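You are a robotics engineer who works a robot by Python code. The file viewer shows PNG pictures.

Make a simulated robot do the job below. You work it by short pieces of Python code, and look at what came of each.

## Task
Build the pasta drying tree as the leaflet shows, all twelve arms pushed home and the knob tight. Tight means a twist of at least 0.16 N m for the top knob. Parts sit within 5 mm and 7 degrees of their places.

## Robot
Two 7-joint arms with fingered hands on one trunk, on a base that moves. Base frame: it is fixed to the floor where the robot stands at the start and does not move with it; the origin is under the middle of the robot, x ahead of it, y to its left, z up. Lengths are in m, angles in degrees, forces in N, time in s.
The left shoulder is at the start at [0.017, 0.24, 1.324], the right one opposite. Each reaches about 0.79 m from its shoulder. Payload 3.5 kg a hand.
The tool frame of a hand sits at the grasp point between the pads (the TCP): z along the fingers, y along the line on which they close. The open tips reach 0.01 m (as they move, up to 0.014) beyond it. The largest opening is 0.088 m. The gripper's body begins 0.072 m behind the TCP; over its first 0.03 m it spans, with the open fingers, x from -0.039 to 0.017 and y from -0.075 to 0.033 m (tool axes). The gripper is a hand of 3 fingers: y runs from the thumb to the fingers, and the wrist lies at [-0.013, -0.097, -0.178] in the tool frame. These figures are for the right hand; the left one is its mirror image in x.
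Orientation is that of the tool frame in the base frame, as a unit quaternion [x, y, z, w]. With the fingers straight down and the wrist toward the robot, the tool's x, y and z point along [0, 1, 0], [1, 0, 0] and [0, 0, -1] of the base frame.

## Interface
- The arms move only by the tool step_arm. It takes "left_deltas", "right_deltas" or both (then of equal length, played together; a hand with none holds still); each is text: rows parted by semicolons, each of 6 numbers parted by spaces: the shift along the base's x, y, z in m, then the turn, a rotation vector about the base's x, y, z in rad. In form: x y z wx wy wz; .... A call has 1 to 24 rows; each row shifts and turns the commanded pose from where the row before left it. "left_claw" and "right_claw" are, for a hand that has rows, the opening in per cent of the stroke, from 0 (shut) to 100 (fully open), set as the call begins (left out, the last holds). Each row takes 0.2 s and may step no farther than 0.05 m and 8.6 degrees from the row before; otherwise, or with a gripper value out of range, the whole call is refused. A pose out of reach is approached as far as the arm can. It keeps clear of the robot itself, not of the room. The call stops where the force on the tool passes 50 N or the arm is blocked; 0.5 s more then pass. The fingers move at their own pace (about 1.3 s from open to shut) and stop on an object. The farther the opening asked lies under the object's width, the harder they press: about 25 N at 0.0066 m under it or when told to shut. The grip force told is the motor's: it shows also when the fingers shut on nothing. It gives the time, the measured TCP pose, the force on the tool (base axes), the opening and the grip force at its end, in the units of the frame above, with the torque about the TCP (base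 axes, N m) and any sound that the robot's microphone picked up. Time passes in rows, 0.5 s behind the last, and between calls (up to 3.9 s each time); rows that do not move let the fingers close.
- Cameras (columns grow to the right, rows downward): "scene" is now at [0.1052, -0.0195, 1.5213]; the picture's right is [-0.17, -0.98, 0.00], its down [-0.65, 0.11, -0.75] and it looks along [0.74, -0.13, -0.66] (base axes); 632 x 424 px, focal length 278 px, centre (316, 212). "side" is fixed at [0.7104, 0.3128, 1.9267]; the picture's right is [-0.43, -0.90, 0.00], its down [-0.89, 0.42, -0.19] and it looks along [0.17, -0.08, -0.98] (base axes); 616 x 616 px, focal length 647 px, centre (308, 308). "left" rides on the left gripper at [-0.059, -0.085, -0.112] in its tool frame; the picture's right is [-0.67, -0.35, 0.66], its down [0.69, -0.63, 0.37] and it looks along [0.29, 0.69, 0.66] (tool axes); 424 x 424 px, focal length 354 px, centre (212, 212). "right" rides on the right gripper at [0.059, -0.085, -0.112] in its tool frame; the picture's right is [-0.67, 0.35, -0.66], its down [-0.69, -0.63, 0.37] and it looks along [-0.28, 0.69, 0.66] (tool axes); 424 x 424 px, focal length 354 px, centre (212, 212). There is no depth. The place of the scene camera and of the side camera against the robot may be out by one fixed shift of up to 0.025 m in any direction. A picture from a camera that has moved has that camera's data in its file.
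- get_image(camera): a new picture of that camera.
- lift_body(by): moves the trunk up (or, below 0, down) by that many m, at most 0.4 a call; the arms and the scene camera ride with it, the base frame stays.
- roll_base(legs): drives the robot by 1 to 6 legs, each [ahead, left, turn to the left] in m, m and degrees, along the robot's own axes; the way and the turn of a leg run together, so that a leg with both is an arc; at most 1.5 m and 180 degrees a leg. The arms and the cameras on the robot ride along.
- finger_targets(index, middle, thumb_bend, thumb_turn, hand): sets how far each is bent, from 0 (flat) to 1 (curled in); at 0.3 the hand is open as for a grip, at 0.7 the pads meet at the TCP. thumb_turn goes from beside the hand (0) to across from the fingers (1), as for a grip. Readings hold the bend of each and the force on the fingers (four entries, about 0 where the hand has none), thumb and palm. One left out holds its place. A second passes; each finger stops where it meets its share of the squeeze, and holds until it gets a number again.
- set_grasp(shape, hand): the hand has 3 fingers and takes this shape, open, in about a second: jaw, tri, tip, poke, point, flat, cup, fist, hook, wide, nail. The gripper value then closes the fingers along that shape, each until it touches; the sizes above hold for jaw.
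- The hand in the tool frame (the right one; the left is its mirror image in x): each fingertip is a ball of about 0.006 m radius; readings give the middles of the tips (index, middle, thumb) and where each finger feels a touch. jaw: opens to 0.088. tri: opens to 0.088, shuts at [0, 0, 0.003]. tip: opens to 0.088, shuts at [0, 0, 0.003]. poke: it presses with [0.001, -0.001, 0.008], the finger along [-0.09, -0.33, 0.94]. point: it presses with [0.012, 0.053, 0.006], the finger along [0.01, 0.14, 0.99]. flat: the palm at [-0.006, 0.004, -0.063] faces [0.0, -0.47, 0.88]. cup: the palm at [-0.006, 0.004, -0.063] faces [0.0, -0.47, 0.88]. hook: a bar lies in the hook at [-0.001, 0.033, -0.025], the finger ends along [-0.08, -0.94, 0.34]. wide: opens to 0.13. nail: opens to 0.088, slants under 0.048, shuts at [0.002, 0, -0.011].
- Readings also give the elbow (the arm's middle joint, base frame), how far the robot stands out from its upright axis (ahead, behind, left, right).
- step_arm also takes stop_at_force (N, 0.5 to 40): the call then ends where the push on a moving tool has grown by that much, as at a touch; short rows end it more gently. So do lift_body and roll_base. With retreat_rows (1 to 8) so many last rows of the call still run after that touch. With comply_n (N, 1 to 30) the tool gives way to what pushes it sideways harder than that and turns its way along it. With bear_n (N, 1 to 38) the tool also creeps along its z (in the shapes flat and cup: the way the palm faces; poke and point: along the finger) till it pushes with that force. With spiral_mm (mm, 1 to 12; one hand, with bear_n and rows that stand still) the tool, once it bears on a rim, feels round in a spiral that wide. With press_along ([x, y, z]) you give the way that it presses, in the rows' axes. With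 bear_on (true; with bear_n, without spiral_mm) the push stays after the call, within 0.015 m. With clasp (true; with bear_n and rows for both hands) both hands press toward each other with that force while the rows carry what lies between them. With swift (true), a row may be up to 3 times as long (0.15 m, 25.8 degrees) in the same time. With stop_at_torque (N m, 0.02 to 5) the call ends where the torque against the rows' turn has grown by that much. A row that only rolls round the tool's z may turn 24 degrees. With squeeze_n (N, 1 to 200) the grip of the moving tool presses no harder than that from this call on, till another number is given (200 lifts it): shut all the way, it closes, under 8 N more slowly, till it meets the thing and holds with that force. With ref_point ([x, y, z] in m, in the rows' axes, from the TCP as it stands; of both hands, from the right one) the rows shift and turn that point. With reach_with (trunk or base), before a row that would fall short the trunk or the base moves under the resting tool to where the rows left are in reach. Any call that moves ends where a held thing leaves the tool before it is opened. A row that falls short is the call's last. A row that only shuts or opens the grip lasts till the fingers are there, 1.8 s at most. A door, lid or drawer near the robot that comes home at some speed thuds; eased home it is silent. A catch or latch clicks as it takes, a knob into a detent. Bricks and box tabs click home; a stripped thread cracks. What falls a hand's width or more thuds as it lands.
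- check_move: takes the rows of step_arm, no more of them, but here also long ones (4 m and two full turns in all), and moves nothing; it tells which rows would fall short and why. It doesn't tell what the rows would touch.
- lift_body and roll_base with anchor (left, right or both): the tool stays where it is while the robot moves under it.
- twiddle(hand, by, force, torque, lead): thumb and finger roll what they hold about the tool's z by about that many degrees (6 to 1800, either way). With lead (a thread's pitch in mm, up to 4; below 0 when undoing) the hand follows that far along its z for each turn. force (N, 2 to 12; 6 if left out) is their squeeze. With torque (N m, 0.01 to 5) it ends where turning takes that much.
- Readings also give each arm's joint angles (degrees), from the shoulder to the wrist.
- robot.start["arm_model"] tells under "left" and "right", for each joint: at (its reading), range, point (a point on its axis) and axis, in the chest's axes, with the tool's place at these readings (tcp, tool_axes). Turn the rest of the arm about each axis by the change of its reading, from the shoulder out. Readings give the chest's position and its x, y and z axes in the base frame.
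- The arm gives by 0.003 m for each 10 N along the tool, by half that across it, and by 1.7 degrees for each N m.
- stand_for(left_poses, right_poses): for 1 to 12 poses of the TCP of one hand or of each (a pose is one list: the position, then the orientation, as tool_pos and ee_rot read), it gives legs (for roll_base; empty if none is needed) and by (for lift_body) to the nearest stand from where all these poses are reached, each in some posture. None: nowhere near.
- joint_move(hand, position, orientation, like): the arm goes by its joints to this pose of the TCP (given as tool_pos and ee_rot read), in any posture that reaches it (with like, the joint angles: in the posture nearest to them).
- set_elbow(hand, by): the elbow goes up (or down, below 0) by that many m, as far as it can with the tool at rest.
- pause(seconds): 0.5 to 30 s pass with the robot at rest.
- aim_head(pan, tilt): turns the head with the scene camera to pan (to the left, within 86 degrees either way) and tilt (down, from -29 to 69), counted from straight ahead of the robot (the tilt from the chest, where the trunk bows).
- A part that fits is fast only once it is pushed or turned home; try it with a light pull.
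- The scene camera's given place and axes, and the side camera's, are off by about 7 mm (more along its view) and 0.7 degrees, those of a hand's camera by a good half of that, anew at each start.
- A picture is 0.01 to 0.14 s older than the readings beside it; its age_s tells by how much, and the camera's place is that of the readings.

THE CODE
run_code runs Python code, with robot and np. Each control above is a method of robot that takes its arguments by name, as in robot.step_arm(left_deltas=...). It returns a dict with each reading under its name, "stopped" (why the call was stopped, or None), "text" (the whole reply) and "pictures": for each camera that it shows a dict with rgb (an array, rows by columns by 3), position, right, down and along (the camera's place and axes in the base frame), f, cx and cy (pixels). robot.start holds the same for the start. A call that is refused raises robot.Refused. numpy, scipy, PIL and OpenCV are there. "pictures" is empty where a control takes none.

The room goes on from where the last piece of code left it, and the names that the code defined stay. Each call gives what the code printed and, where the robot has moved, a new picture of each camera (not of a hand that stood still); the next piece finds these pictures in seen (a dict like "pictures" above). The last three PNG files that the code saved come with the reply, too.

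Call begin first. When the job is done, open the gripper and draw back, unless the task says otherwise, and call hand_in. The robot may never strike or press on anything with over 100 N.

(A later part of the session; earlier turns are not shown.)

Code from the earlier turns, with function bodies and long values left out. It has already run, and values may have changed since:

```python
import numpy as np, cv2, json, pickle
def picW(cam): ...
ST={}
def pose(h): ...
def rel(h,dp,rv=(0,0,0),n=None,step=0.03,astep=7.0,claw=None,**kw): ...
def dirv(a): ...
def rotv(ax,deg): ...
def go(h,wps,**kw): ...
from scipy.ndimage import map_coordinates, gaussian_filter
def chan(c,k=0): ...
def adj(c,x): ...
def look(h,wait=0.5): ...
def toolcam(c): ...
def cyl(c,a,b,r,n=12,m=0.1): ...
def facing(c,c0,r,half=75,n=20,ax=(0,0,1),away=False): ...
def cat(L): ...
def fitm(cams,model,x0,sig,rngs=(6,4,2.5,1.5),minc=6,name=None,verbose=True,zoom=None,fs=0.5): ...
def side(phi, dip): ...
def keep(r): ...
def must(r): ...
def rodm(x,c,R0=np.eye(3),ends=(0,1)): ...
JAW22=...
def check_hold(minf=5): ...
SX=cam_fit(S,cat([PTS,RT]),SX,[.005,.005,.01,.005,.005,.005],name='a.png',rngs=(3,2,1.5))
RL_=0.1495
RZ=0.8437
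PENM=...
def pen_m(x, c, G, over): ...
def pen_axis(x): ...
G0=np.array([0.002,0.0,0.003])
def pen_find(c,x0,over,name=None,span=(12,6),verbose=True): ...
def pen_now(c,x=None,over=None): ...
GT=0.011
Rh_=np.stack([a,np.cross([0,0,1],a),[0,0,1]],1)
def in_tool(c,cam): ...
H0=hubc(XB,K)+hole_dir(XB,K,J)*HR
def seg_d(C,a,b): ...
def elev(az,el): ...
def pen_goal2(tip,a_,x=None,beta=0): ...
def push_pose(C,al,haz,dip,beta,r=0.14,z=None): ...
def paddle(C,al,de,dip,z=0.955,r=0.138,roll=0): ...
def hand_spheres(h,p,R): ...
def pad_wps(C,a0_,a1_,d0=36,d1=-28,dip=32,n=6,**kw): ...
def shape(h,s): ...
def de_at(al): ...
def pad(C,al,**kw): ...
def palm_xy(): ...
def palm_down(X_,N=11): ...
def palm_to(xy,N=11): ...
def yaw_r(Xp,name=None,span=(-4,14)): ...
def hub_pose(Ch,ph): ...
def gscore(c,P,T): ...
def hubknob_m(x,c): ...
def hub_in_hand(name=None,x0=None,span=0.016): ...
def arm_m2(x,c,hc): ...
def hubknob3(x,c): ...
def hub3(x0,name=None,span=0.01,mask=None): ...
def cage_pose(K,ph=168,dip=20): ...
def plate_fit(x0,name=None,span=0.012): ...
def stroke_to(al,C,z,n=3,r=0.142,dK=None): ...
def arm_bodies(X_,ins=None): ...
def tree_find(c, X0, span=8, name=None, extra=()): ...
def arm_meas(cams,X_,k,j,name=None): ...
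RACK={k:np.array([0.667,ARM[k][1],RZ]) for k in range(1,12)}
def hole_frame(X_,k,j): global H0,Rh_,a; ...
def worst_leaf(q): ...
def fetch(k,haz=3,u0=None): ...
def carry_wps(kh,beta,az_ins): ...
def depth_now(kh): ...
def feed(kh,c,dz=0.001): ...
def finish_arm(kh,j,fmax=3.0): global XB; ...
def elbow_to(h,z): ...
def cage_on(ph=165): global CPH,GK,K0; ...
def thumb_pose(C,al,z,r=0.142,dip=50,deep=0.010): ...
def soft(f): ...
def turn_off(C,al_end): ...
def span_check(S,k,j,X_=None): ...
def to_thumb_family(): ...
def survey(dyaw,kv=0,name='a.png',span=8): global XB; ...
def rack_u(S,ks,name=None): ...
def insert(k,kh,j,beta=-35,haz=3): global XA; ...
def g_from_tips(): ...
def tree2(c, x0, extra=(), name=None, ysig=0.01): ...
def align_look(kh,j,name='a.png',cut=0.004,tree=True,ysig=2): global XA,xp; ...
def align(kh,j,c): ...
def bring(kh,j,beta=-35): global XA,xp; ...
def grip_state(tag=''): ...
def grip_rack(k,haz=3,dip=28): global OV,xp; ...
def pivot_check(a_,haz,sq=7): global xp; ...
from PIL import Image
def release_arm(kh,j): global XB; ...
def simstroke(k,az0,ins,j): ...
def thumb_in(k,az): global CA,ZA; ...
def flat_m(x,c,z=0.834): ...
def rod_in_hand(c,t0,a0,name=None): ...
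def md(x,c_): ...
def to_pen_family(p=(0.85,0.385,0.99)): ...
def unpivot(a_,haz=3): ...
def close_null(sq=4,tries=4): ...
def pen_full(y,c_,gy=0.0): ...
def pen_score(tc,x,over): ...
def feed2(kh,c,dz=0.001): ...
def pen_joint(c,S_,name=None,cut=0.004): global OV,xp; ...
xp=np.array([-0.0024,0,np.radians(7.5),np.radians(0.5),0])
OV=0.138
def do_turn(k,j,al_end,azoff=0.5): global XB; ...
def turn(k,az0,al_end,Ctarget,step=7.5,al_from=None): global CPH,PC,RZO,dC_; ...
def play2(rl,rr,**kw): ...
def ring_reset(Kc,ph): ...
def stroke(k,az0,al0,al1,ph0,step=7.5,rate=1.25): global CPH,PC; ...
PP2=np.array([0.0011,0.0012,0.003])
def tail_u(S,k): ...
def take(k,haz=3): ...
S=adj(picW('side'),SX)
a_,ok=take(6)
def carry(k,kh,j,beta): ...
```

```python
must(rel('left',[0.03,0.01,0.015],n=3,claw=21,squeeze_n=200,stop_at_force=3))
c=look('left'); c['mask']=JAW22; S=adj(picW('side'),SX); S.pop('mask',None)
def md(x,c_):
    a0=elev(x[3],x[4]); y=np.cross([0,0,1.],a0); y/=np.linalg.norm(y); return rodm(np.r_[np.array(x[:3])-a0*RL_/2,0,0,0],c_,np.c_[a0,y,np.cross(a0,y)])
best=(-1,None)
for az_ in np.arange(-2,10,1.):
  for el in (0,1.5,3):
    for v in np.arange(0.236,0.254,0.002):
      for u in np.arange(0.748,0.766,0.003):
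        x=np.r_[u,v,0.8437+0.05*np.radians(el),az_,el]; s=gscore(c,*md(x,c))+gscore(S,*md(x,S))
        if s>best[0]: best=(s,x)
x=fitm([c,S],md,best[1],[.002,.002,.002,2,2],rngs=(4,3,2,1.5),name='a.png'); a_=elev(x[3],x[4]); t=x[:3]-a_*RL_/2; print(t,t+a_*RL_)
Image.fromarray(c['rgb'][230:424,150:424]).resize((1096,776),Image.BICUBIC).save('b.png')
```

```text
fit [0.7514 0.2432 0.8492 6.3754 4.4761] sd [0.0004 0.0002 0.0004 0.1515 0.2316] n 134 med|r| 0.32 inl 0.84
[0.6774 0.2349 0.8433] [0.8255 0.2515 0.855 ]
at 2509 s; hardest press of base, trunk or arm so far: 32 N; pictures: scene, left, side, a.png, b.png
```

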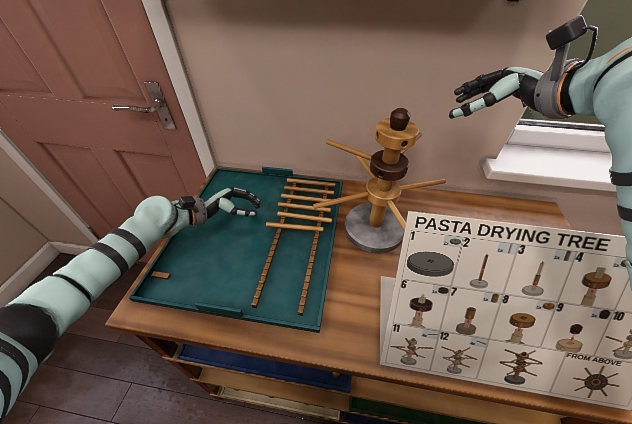

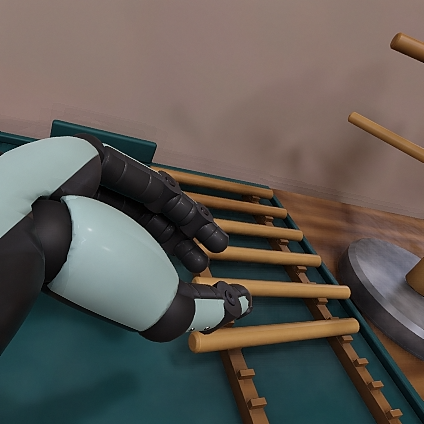

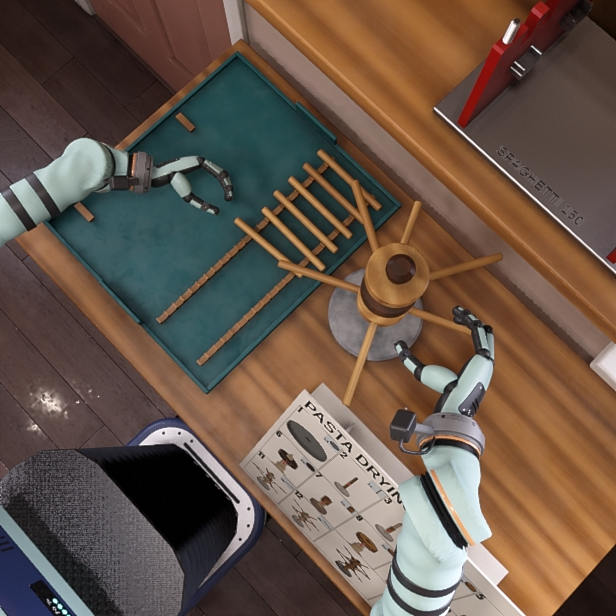

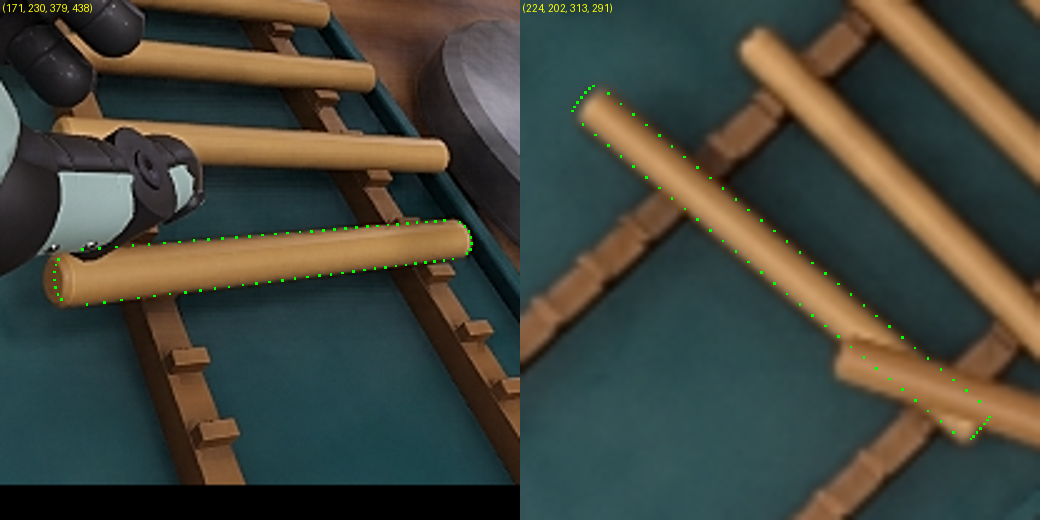

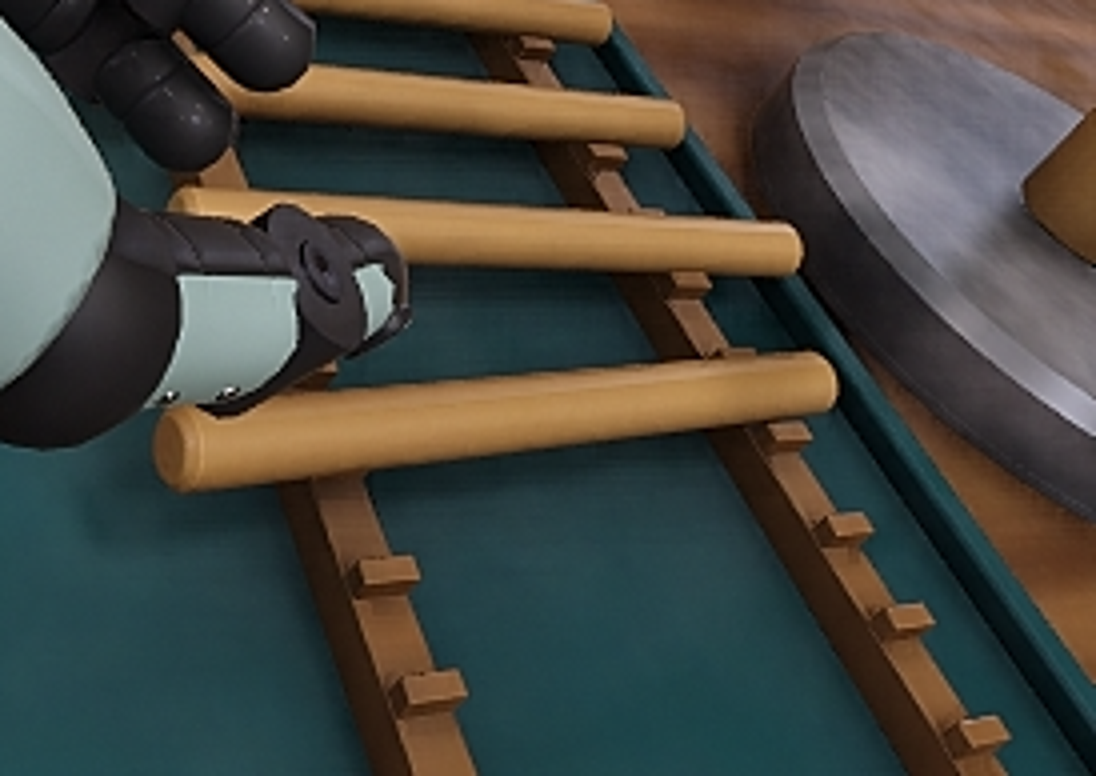

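```python
gp=t+a_*(RL_-GT); gp[2]-=0.001; RP=side(6,28); pg=gp-RP@PP2
must(go('left',[(pg+a_*0.026+[0,0,0.004],RP)],claw=26,stop_at_force=2.5))
must(go('left',[(pg,RP)],step=0.004,stop_at_force=1.8))
must(rel('left',[0,0,0],n=7,claw=0,squeeze_n=3)); grip_state()
must(rel('left',[0,0,0.002],n=2)); 
must(rel('left',[0,0.2386-gp[1],0],np.radians([0,0,-4]),n=5,stop_at_force=3)); grip_state()
r=rel('left',[0,0,-0.011],n=8,stop_at_force=1.5); grip_state(); print(pose('left')[0])
must(rel('left',[0,0,0],n=3,claw=21,squeeze_n=200))
a_=rotv([0,0,1],0.55)[:,0]
must(rel('left',a_*0.024+[0,0,0.004],n=5,stop_at_force=2.5)); must(rel('left',[0.005,0,0.015],n=2,stop_at_force=2.5))
S=adj(picW('side'),SX); S['far']=True; S.pop('mask',None)
print(rack_u(S,[6]),tail_u(S,6))
```

```text
open 0.0052 f [0.4 3.  3.2] g [0.0024 0.    ] tips [[-4.9, 3.6], [8.4, 9.1], [0.0, -8.9]]
 open 0.0053 f [0.1 3.1 3.3] g [0.0024 0.    ] tips [[-4.9, 3.6], [8.4, 9.1], [0.0, -8.9]]
STOPPED: stopped in row 8 (left hand): the force on the tool changed by as much as was asked; the commanded pose now li
 open 0.0056 f [0.7 2.9 3.6] g [0.0024 0.    ] tips [[-4.9, 3.6], [8.4, 9.1], [0.0, -8.9]]
[0.8169 0.2407 0.8478]
Traceback (most recent call last):
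  File "code356", line 12, in <module>
    print(rack_u(S,[6]),tail_u(S,6))
          ~~~~~~^^^^^^^
  File "code284", line 11, in rack_u
    x=[0.667+du,RACK[k][1]]; s=gscore(S,*md(x,S))
                ~~~~^^^
KeyError: 6
at 2524 s; hardest press of base, trunk or arm so far: 32 N; pictures: scene, left, side
```

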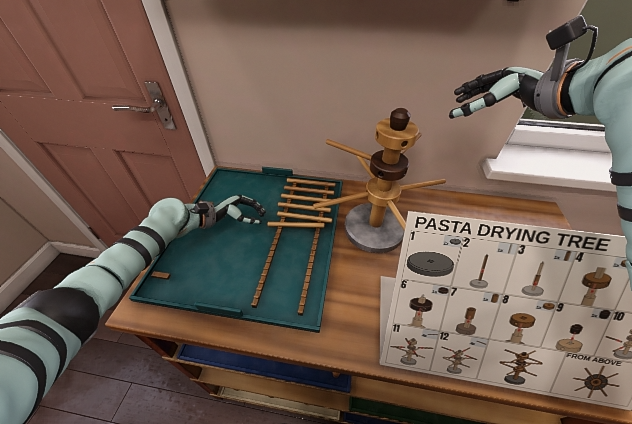

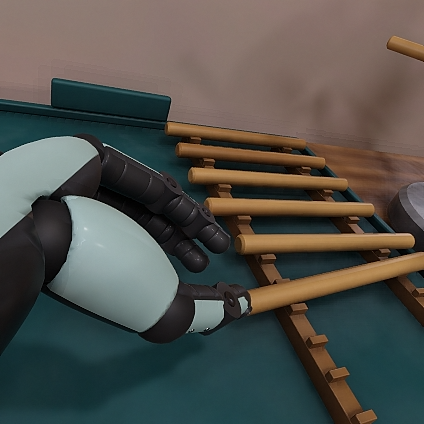

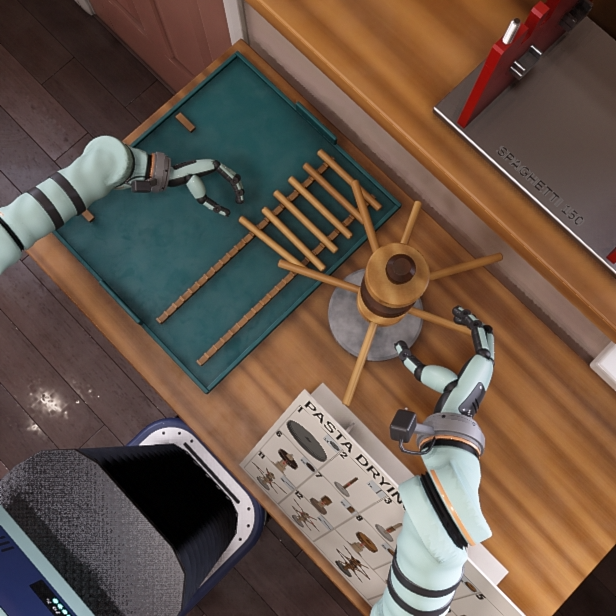

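```python
def rod_md(x,c_):
    a0=elev(x[3],x[4]); y=np.cross([0,0,1.],a0); y/=np.linalg.norm(y); return rodm(np.r_[np.array(x[:3])-a0*RL_/2,0,0,0],c_,np.c_[a0,y,np.cross(a0,y)])
def rod_loose(u0,v0,az0,name='a.png',els=(-3,-1.5,0,1.5,3)):
    c=look('left'); c['mask']=JAW22; S=adj(picW('side'),SX); S.pop('mask',None); best=(-1,None)
    for az_ in az0+np.arange(-5,5.1,1.):
      for el in els:
        for v in v0+np.arange(-0.008,0.0081,0.002):
          for u in u0+np.arange(-0.009,0.0091,0.003):
            x=np.r_[u,v,0.8437+0.05*np.radians(abs(el)),az_,el]; s=gscore(c,*rod_md(x,c))+gscore(S,*rod_md(x,S))
            if s>best[0]: best=(s,x)
    x=fitm([c,S],rod_md,best[1],[.002,.002,.002,2,2],rngs=(4,3,2,1.5),name=name); a_=elev(x[3],x[4]); t=x[:3]-a_*RL_/2; print(t,t+a_*RL_)
    return t,a_,c
t,a_,c=rod_loose(0.752,0.232,8)
Image.fromarray(c['rgb'][200:380,200:424]).resize((1120,900),Image.BICUBIC).save('b.png')
```

```text
fit [ 0.7479  0.2349  0.8494  5.7274 -2.8463] sd [0.0005 0.0002 0.0004 0.3279 0.5563] n 126 med|r| 0.28 inl 0.84
[0.6736 0.2274 0.8531] [0.8221 0.2423 0.8457]
at 2525 s; hardest press of base, trunk or arm so far: 32 N; pictures: scene, side, a.png, b.png
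```

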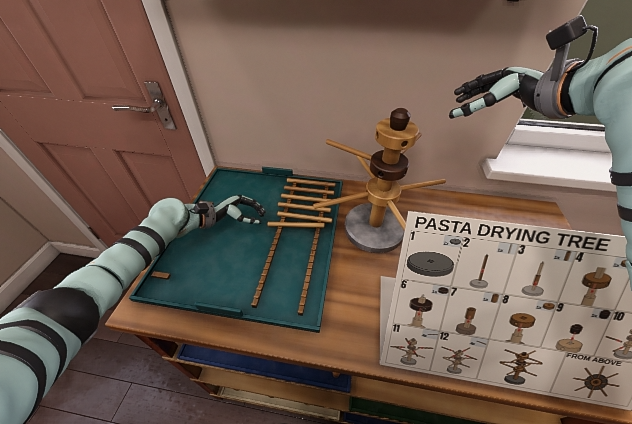

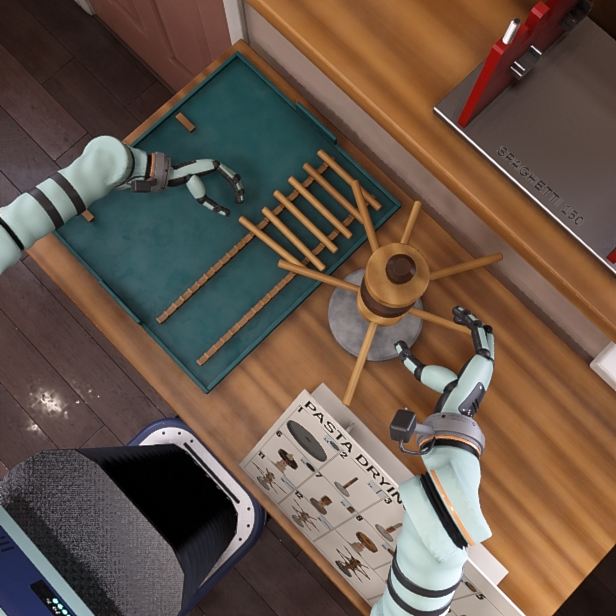

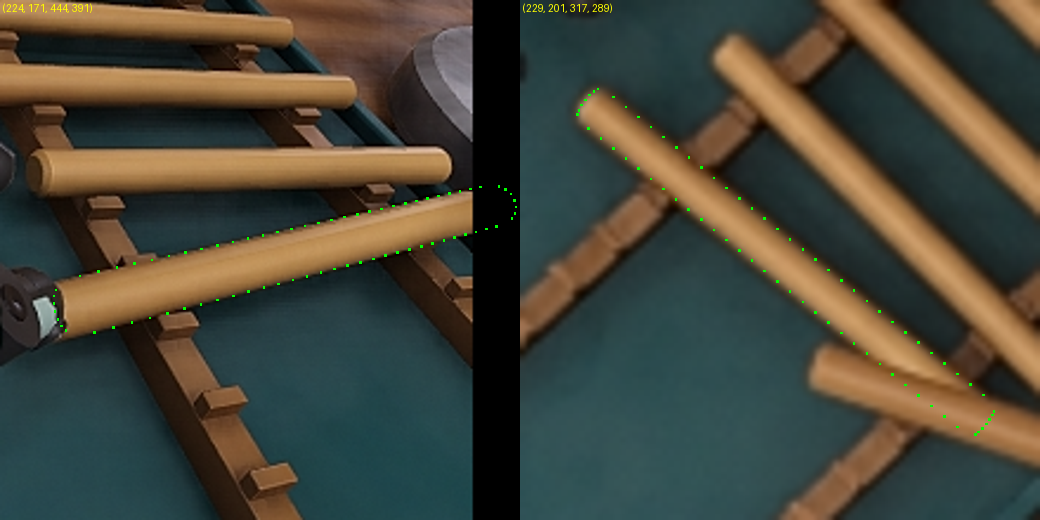

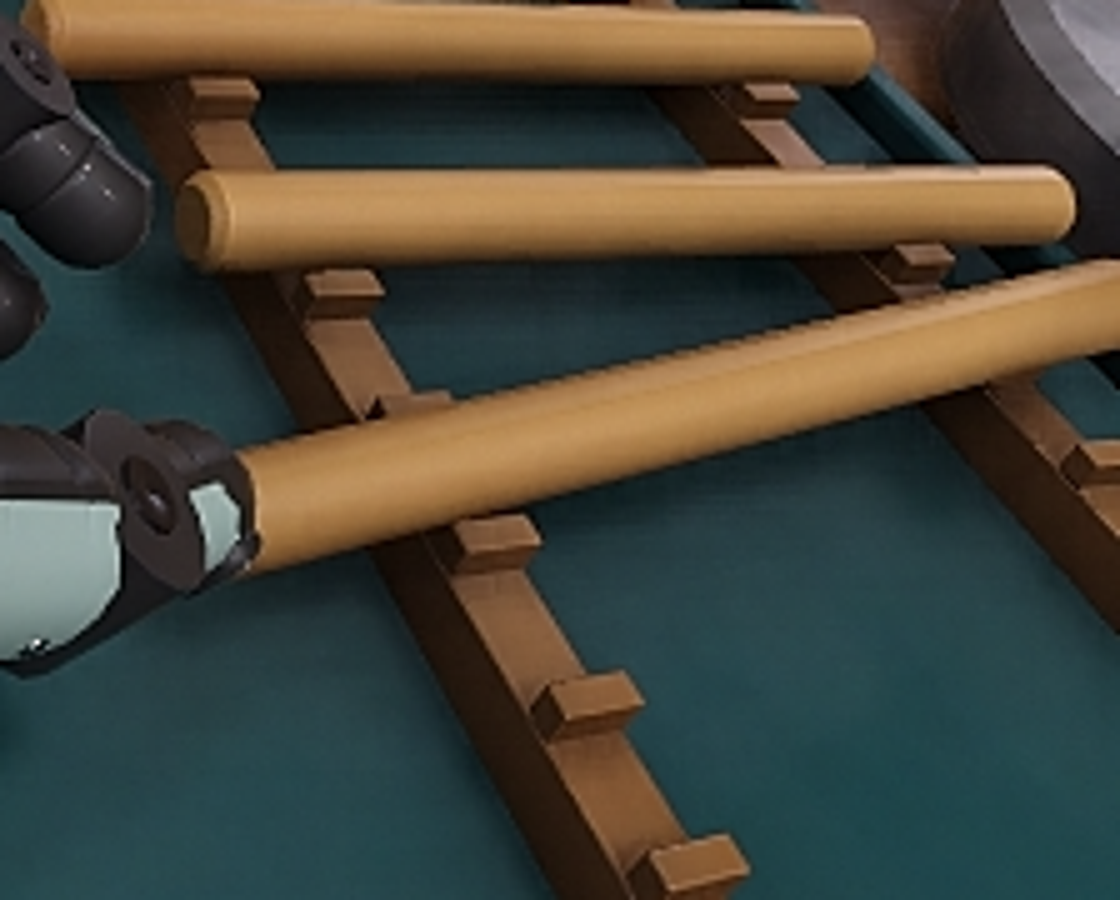

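```python
gp=t+a_*(RL_-GT); gp[2]-=0.001; RP=side(7,28); pg=gp-RP@PP2
must(go('left',[(pg+a_*0.026+[0,0,0.004],RP)],claw=24,stop_at_force=2.5))
must(go('left',[(pg,RP)],step=0.004,stop_at_force=1.8))
must(rel('left',[0,0,0],n=7,claw=0,squeeze_n=3)); grip_state()
piv=t+a_*(0.792-t[0])/a_[0]
must(rel('left',[0.002,0,0],np.radians([0,0,-5.3]),n=5,ref_point=piv-pose('left')[0],stop_at_force=3)); grip_state()
must(rel('left',[0,0,0],n=3,claw=21,squeeze_n=200))
a_=rotv([0,0,1],0.55)[:,0]
must(rel('left',a_*0.024+[0,0,0.004],n=5,stop_at_force=2.5)); must(rel('left',[0.015,0,0.025],n=2,stop_at_force=2.5))
t,a_,c=rod_loose(0.751,0.238,1,els=(-1.5,0,1.5))
```

```text
open 0.0046 f [3.1 2.1 2. ] g [0.0021 0.    ] tips [[-4.7, 6.5], [9.9, 9.3], [-0.2, -10.0]]
 open 0.0048 f [2.  1.3 3. ] g [ 0.0016 -0.0009] tips [[-5.7, 4.7], [9.8, 8.1], [-0.4, -11.0]]
fit [ 0.7501  0.2336  0.8491  7.2962 -3.2374] sd [0.0005 0.0002 0.0005 0.3002 0.5997] n 132 med|r| 0.16 inl 0.89
[0.676  0.2241 0.8533] [0.8241 0.243  0.8449]
at 2537 s; hardest press of base, trunk or arm so far: 32 N; pictures: scene, left, side, a.png
```

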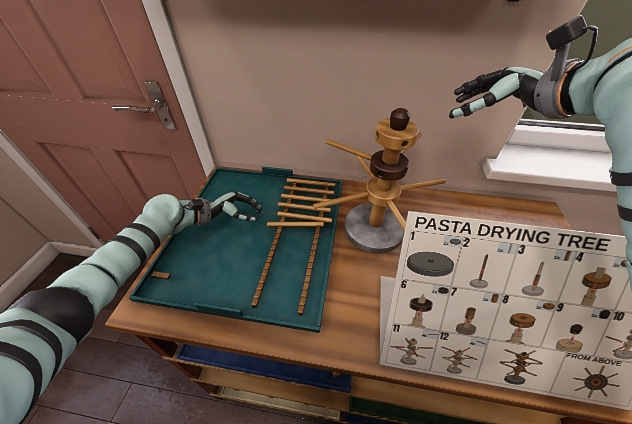

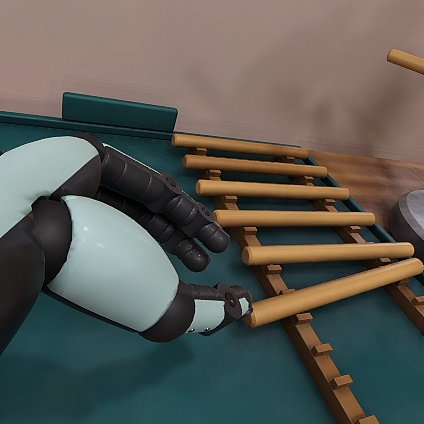

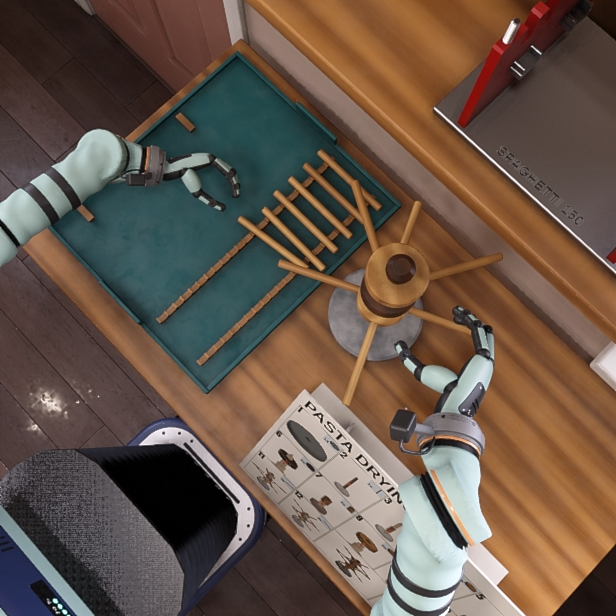

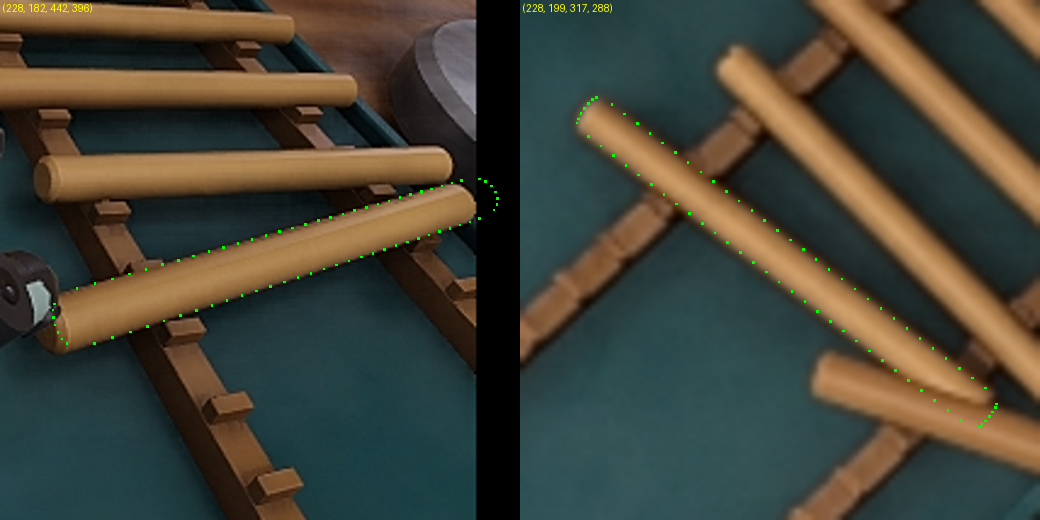

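```python
t,a_,c=rod_loose(0.752,0.231,10,els=(-1,0,1))
```

```text
fit [ 0.7499  0.2336  0.8493  7.3623 -3.1138] sd [0.0004 0.0002 0.0005 0.3048 0.6078] n 132 med|r| 0.17 inl 0.87
[0.6759 0.224  0.8534] [0.8239 0.2431 0.8452]
at 2537 s; hardest press of base, trunk or arm so far: 32 N; pictures: scene, side, a.png
```

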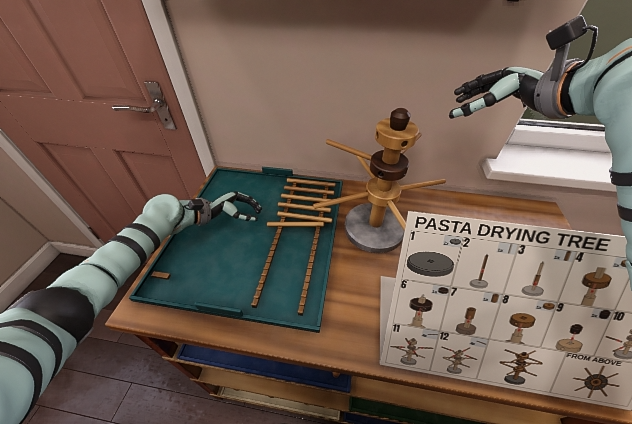

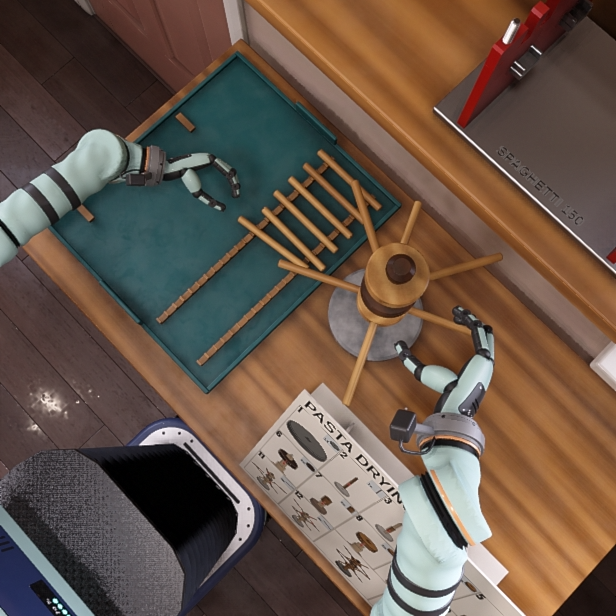

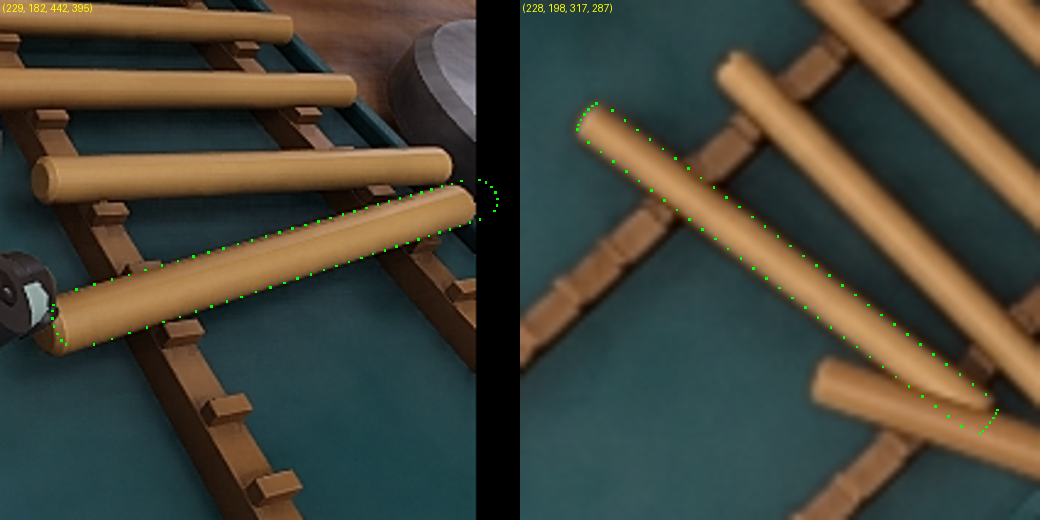

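```python
S=adj(picW('side'),SX); S.pop('mask',None); c['mask']=JAW22
lv=lambda x,c_: rod_md([x[0],x[1],RZ+0.0003,x[2],0],c_)
best=(-1,None)
for az_ in np.arange(6,14,0.5):
  for v in np.arange(0.222,0.238,0.001):
    for u in np.arange(0.744,0.762,0.002):
        x=[u,v,az_]; s=gscore(c,*lv(x,c))+gscore(S,*lv(x,S))
        if s>best[0]: best=(s,x)
x=fitm([c,S],lv,best[1],[.002,.002,2],rngs=(3,2,1.5),name='a.png'); a_=dirv(x[2]); t=np.r_[x[:2],RZ]-a_*RL_/2; print(t,t+a_*RL_)
```

```text
fit [0.7509 0.2311 8.9536] sd [0.0005 0.0001 0.0856] n 139 med|r| 0.64 inl 0.58
[0.6771 0.2194 0.8437] [0.8248 0.2427 0.8437]
at 2537 s; hardest press of base, trunk or arm so far: 32 N; pictures: a.png
```

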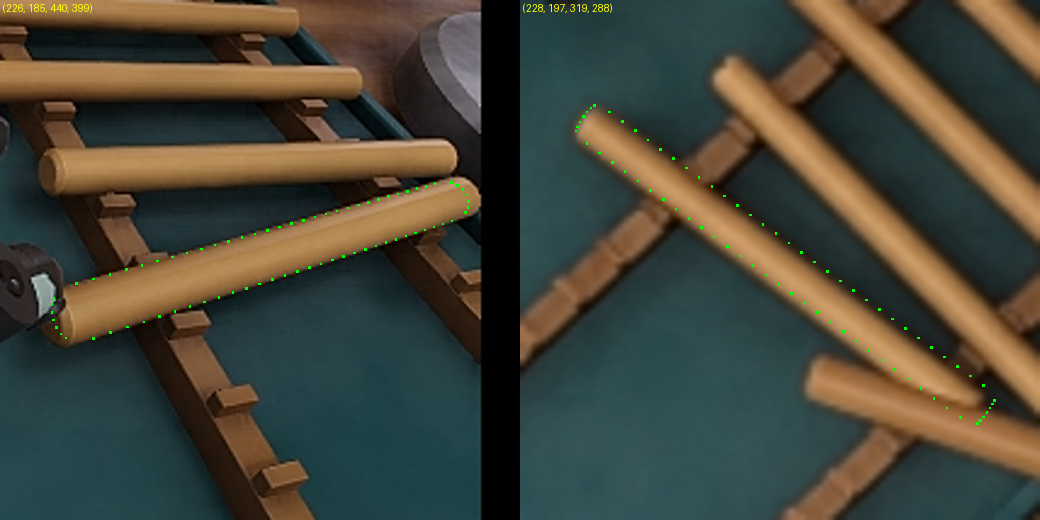

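```python
def grip_at(tip,a_,haz,dip=28,dz=0.0):
    global xp,OV
    RP=side(haz,dip); gp=tip+a_*(RL_-GT+0.0005)+[0,0,dz]; pg=gp-RP@PP2
    must(go('left',[(pg+a_*0.026+[0,0,0.02],RP)],claw=21,squeeze_n=200,stop_at_force=3))
    c=look('left',0); d=gp-(c['tp']+c['tR']@PP2)
    must(rel('left',d+a_*0.021+[0,0,0.003],n=3,stop_at_force=2.5))
    c=look('left',0)
    r=rel('left',gp-(c['tp']+c['tR']@PP2),n=8,stop_at_force=1.8)
    if r['stopped']: print(ST['left_finger forces'],ST.get('left_touch')); must(r)
    close_null(tries=2)
    c=look('left',0); t_=c['tR'].T@(tip-c['tp']); d0=-c['tR'].T@a_; OV=float((t_-G0)@d0); xp=np.array([0,0,np.arcsin(d0[0]),np.arcsin(d0[1]),0])
def grip_ok():
    global xp
    c=look('left',0); xs=[pen_find(c,np.r_[gx,0,xp[2:4],0],OV,None,span=(4,3),verbose=False) for gx in (-0.0025,0.001)]
    tc=toolcam(c); tc['mask']=PENM; xp=max(xs,key=lambda x: gscore(tc,*pen_m(x,tc,G0,OV)))
    f=ST['left_finger forces']; ra=f[0]/max(f[1],0.1); ok=(-0.0028<=xp[0]<=0.0008) and 0.6<=ra<=3.0
    print('gx %.4f ang'%xp[0],np.degrees(xp[2:4]).round(1),'ratio %.2f'%ra,'open',ST['left_opening'],'OK' if ok else 'BAD'); return ok
PP2=np.array([0.0015,0.0012,0.003])
t=np.array([0.6768,0.2215,0.847]); a_=np.array([0.8245,0.243,0.8437])-t; a_/=np.linalg.norm(a_)
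grip_at(t,a_,10.5); ah=dirv(8.3)
pivot_check(ah,10.5); ok=grip_ok()
```

```text
close F(tool) [-0.5  1.8 -0.5] z 0.8477 open 0.0047 f [2.4 2.8 3.2] g [0.0006 0.0008] tips [[-4.7, 8.4], [8.9, 9.3], [0.9, -9.6]]
   shift [0.0009 0.0011 0.    ]
close F(tool) [-0.7 -0.2 -0.5] z 0.8463 open 0.0037 f [3.1 1.2 4.1] g [-0.0001  0.0009] tips [[-5.5, 9.0], [9.9, 8.5], [0.1, -10.0]]
pivot open 0.0032 f [1.8 1.8 2.8] g [ 0.0011 -0.    ] tips [[-4.5, 7.1], [9.7, 8.0], [0.1, -10.0]]
7N open 0.0033 f [3.3 2.9 4.1] g [0.0005 0.0002] tips [[-4.5, 7.1], [8.4, 8.0], [-0.7, -9.0]]
wait open 0.0029 f [3.2 3.  4.1] g [0.0005 0.0002] tips [[-4.5, 7.1], [8.4, 8.0], [-0.7, -9.0]]
pen: g [0.0044 0.0063] ang [-10.11  -3.11] dover -0.0000 open 0.0029 [3.2, 3.0, 0.1, 0.1, 4.1, 0.1]
gx -0.0006 ang [-7.9 -0.3] ratio 1.07 open 0.0029 OK
at 2554 s; hardest press of base, trunk or arm so far: 32 N; pictures: scene, left, side
```

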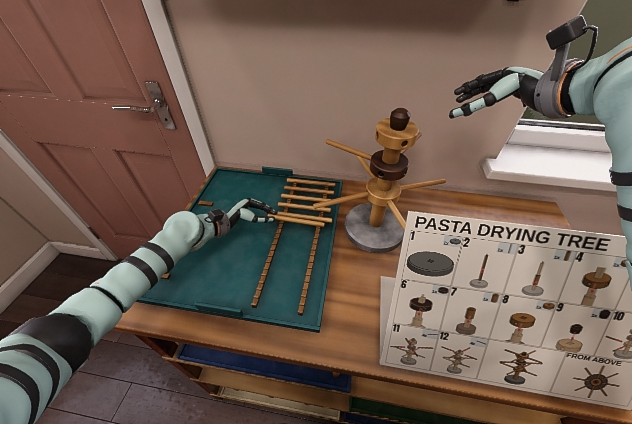

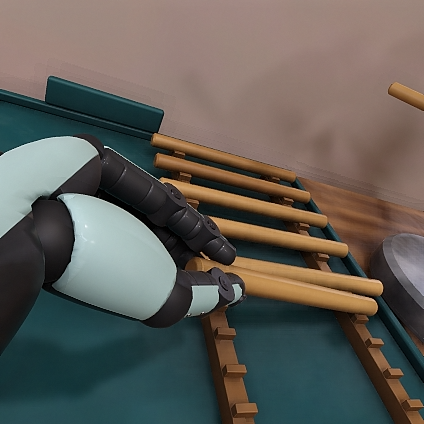

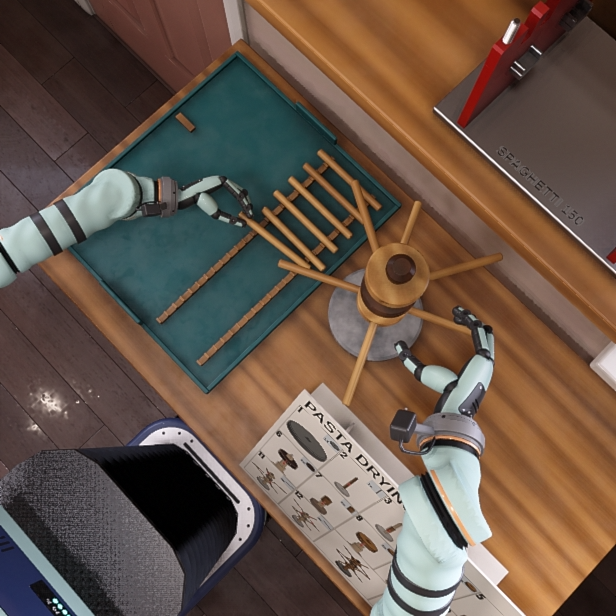

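```python
def pen_fit(c,x0,over,name=None,rngs=(10,6,3,1.5),sig=None,verbose=True):
    tc=toolcam(c); tc['mask']=PENM; gy=float(np.clip(x0[1],-0.001,0.001))
    y=fitm([tc],lambda y,c: pen_m(np.array([y[0],gy,y[1],y[2],0]),c,G0,over),[x0[0],x0[2],x0[3]],(.001,.04,.03),rngs=rngs,name=name,verbose=False)
    x=np.array([y[0],gy,y[1],y[2],0])
    if verbose: print('pen: g',x[:2],'ang',np.degrees(x[2:4]).round(2),'open',ST['left_opening'],ST['left_finger forces'])
    return x
def carry(k,kh,j,beta):
    a_=rotv([0,0,1],0.55)[:,0]
    must(rel('left',a_*0.003+[0,0,0.014],n=4)); keep(robot.pause(seconds=1.5)); f,g=grip_state('lift'); check_hold(3); RACK.pop(k,None)
    grip_ok(); assert f[1]>0.9 and f[0]>1.5 and -0.003<xp[0]<0.0016
    c,t,a_=bring(kh,j,beta); grip_state('there'); return c
c=carry(6,1,1,-35)
```

```text
lift open 0.0039 f [3.9 3.9 5.7] g [0.0011 0.0014] tips [[-6.1, 6.5], [10.1, 9.3], [-0.3, -8.6]]
gx 0.0001 ang [-4.3 -3.6] ratio 1.00 open 0.0039 OK
hole az 64.5
pen: g [0.0002 0.    ] ang [-4.35 -3.65] open 0.0039 [4.1, 3.9, 0.0, 0.0, 5.6, 0.0]
NOTE: left hand out of reach, approached as far as the arm can: row 1
[10.4, 63.0, -28.1, 97.0, 157.1, -19.5, -13.0]
pen: g [0.0003 0.    ] ang [5.95 1.8 ] open 0.0045 [2.8, 5.0, 0.1, 0.0, 5.1, 0.1]
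[21.5, 14.9, -49.4, 128.4, 105.9, 110.5, -43.2]
left {'counter': 0.121, 'wall': 0.393, 'shelf': 0.386, 'leaf': 0.077, 'tray': 0.134, 'post': 0.139} elbow [0.87 0.68 0.94]
right {'counter': 0.205, 'wall': 0.209, 'shelf': 0.134, 'leaf': 0.079, 'tray': 0.374, 'post': 0.066} elbow [0.23 0.54 1.09]
tree [   0.5469    0.1927   -0.0029    0.0073    0.0044 -339.6677]
pen [-0.0038  0.0006] [ 7.03 -1.62] OV 0.1377 | tip [ 0.0363  0.0087 -0.0068] axis [ 0.991 -0.105  0.082] [3.0, 6.5, 0.0, 0.1, 5.5, 0.0]
there open 0.0045 f [3.  6.5 5.5] g [0.0013 0.0006] tips [[-5.4, 5.3], [10.3, 7.5], [0.5, -8.8]]
at 2579 s; hardest press of base, trunk or arm so far: 32 N; pictures: scene, left, side, a.png, b.png
```

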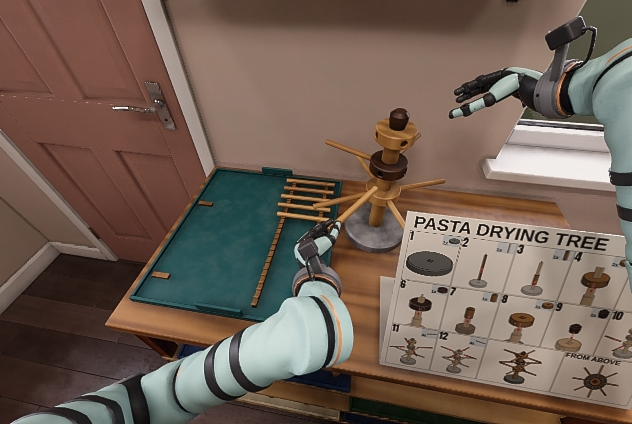

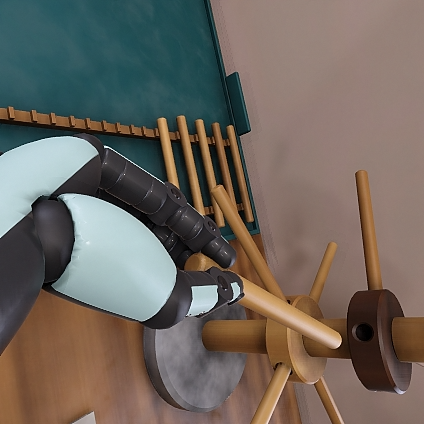

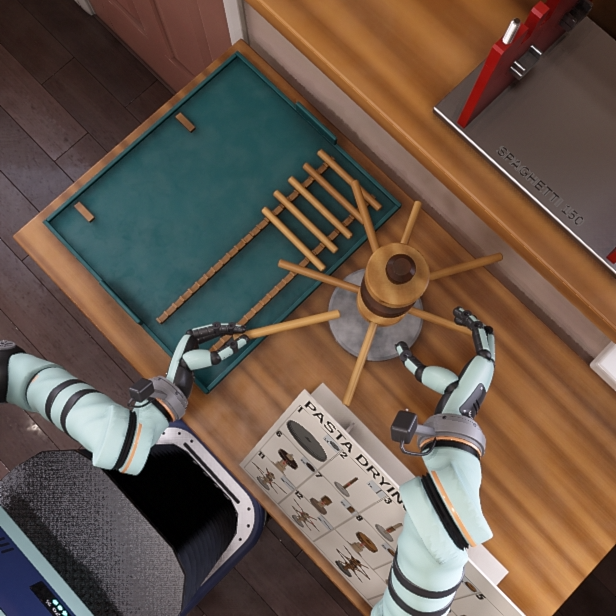

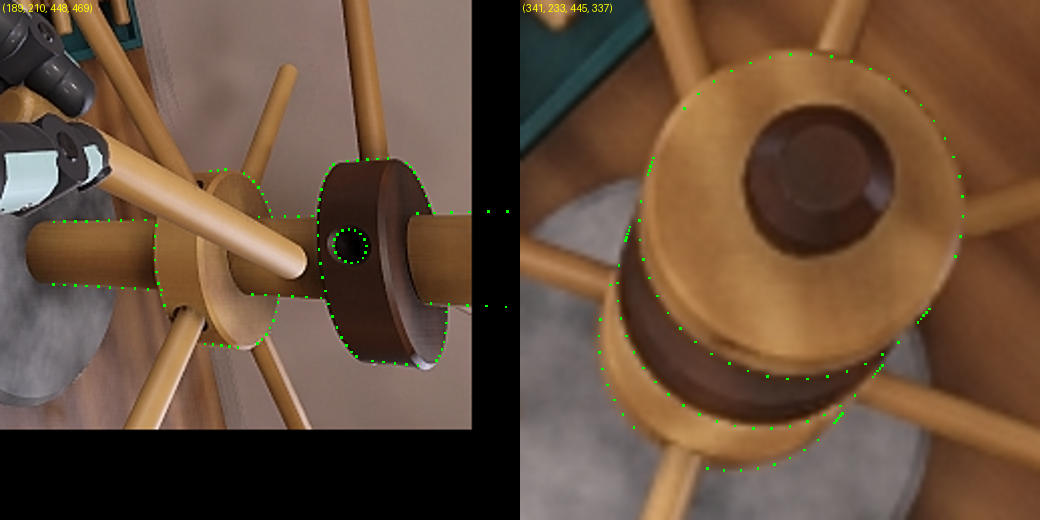

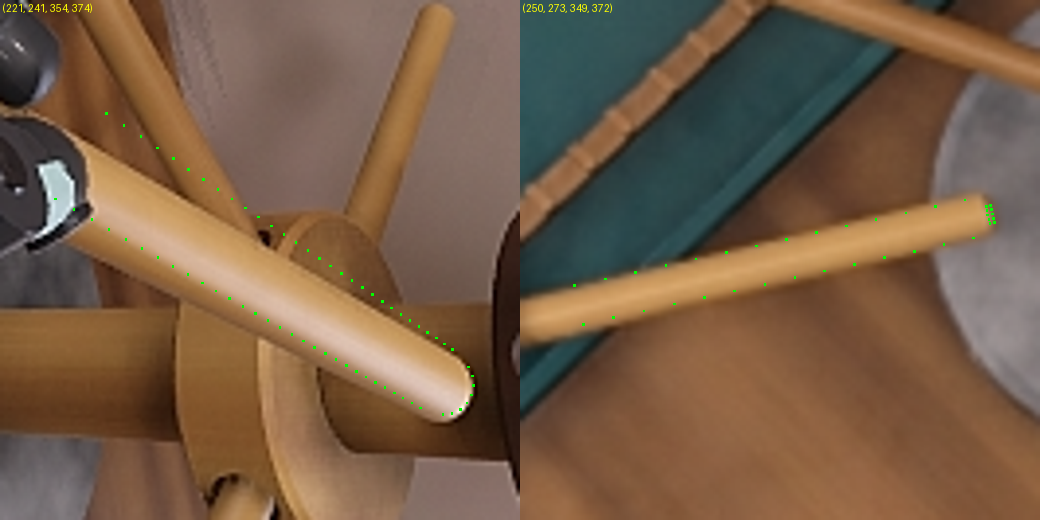

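```python
def pen_best(c,span=(8,6)):
    tc=toolcam(c); tc['mask']=PENM; tc['sm']=[gaussian_filter(chan(tc,k),0.8) for k in range(3)]
    g0=g_from_tips(); xs=[pen_find(c,np.r_[gx,0,xp[2:4],0],OV,None,span=span,verbose=False) for gx in (g0[0]-0.003,g0[0]-0.0005)]
    return max(xs,key=lambda x: pen_score(tc,x,OV))
def pen_m3(x,c,over):
    if not c.get('lead'): return pen_m(x,c,G0,over)
    d=pen_axis(x); g=G0+[x[0],x[1],0]; t=g+d*(over+x[4])
    return cat([cyl(c,t-d*0.035,t-d*c['cut'],0.0055,8,0.02),facing(c,t-d*0.0005,0.004,35,5,d),facing(c,t-d*0.0005,0.004,35,5,d,away=True)])
def pen_joint(c,S_,name=None,cut=0.004):
    global xp,OV
    tc=toolcam(c); tc['mask']=PENM; sc=in_tool(c,adj(S_,SX)); sc['lead']=True; sc['cut']=cut; sc.pop('mask',None); sc.pop('sm',None); tc.pop('sm',None)
    x1=pen_best(c); g=x1[:2]; md=lambda y,c_: pen_m3(np.r_[g,y],c_,OV); best=(-1,None)
    tp=G0+[g[0],g[1],0]+pen_axis(x1)*OV; rd=(tp-tc['position']); rd/=np.linalg.norm(rd)
    for s in np.arange(-0.006,0.0061,0.0005):
        v=tp+rd*s-(G0+[g[0],g[1],0]); L=np.linalg.norm(v); v/=L; y=np.array([np.arcsin(v[0]),np.arctan2(v[1],v[2]),L-OV])
        if not 0.135<L<0.142: continue
        sc_=gscore(sc,*md(y,sc))
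        if sc_>best[0]: best=(sc_,y)
    y=fitm([tc,sc],md,best[1],(.03,.03,.002),rngs=(2,1.5),name=name,verbose=False)
    assert 0.133<OV+y[2]<0.1435,OV+y[2]
    xp=np.r_[g,y[:2],0]; OV+=y[2]
    t,a_,g_=pen_now(c); print('pen',xp[:2].round(4),np.degrees(xp[2:4]).round(2),'OV %.4f'%OV,'| tip',(Rh_.T@(t-H0)).round(4),'axis',(Rh_.T@a_).round(3),ST['left_finger forces'])
    return t,a_
xp=np.array([0.001,0,np.radians(6),0,0]); OV=0.1385
c,t,a_=align_look(1,1,ysig=0.01); grip_state()
```

```text
tree [   0.5469    0.1927   -0.0029    0.0071    0.0062 -339.6677]
pen [0.0011 0.    ] [ 5.19 -1.6 ] OV 0.1370 | tip [ 0.0366  0.0095 -0.0068] axis [ 0.995 -0.086  0.056] [3.1, 6.4, 0.0, 0.0, 5.6, 0.1]
 open 0.0045 f [3.1 6.4 5.6] g [0.0013 0.0006] tips [[-5.4, 5.3], [10.3, 7.5], [0.5, -8.8]]
at 2580 s; hardest press of base, trunk or arm so far: 32 N; pictures: scene, side, a.png, b.png
```

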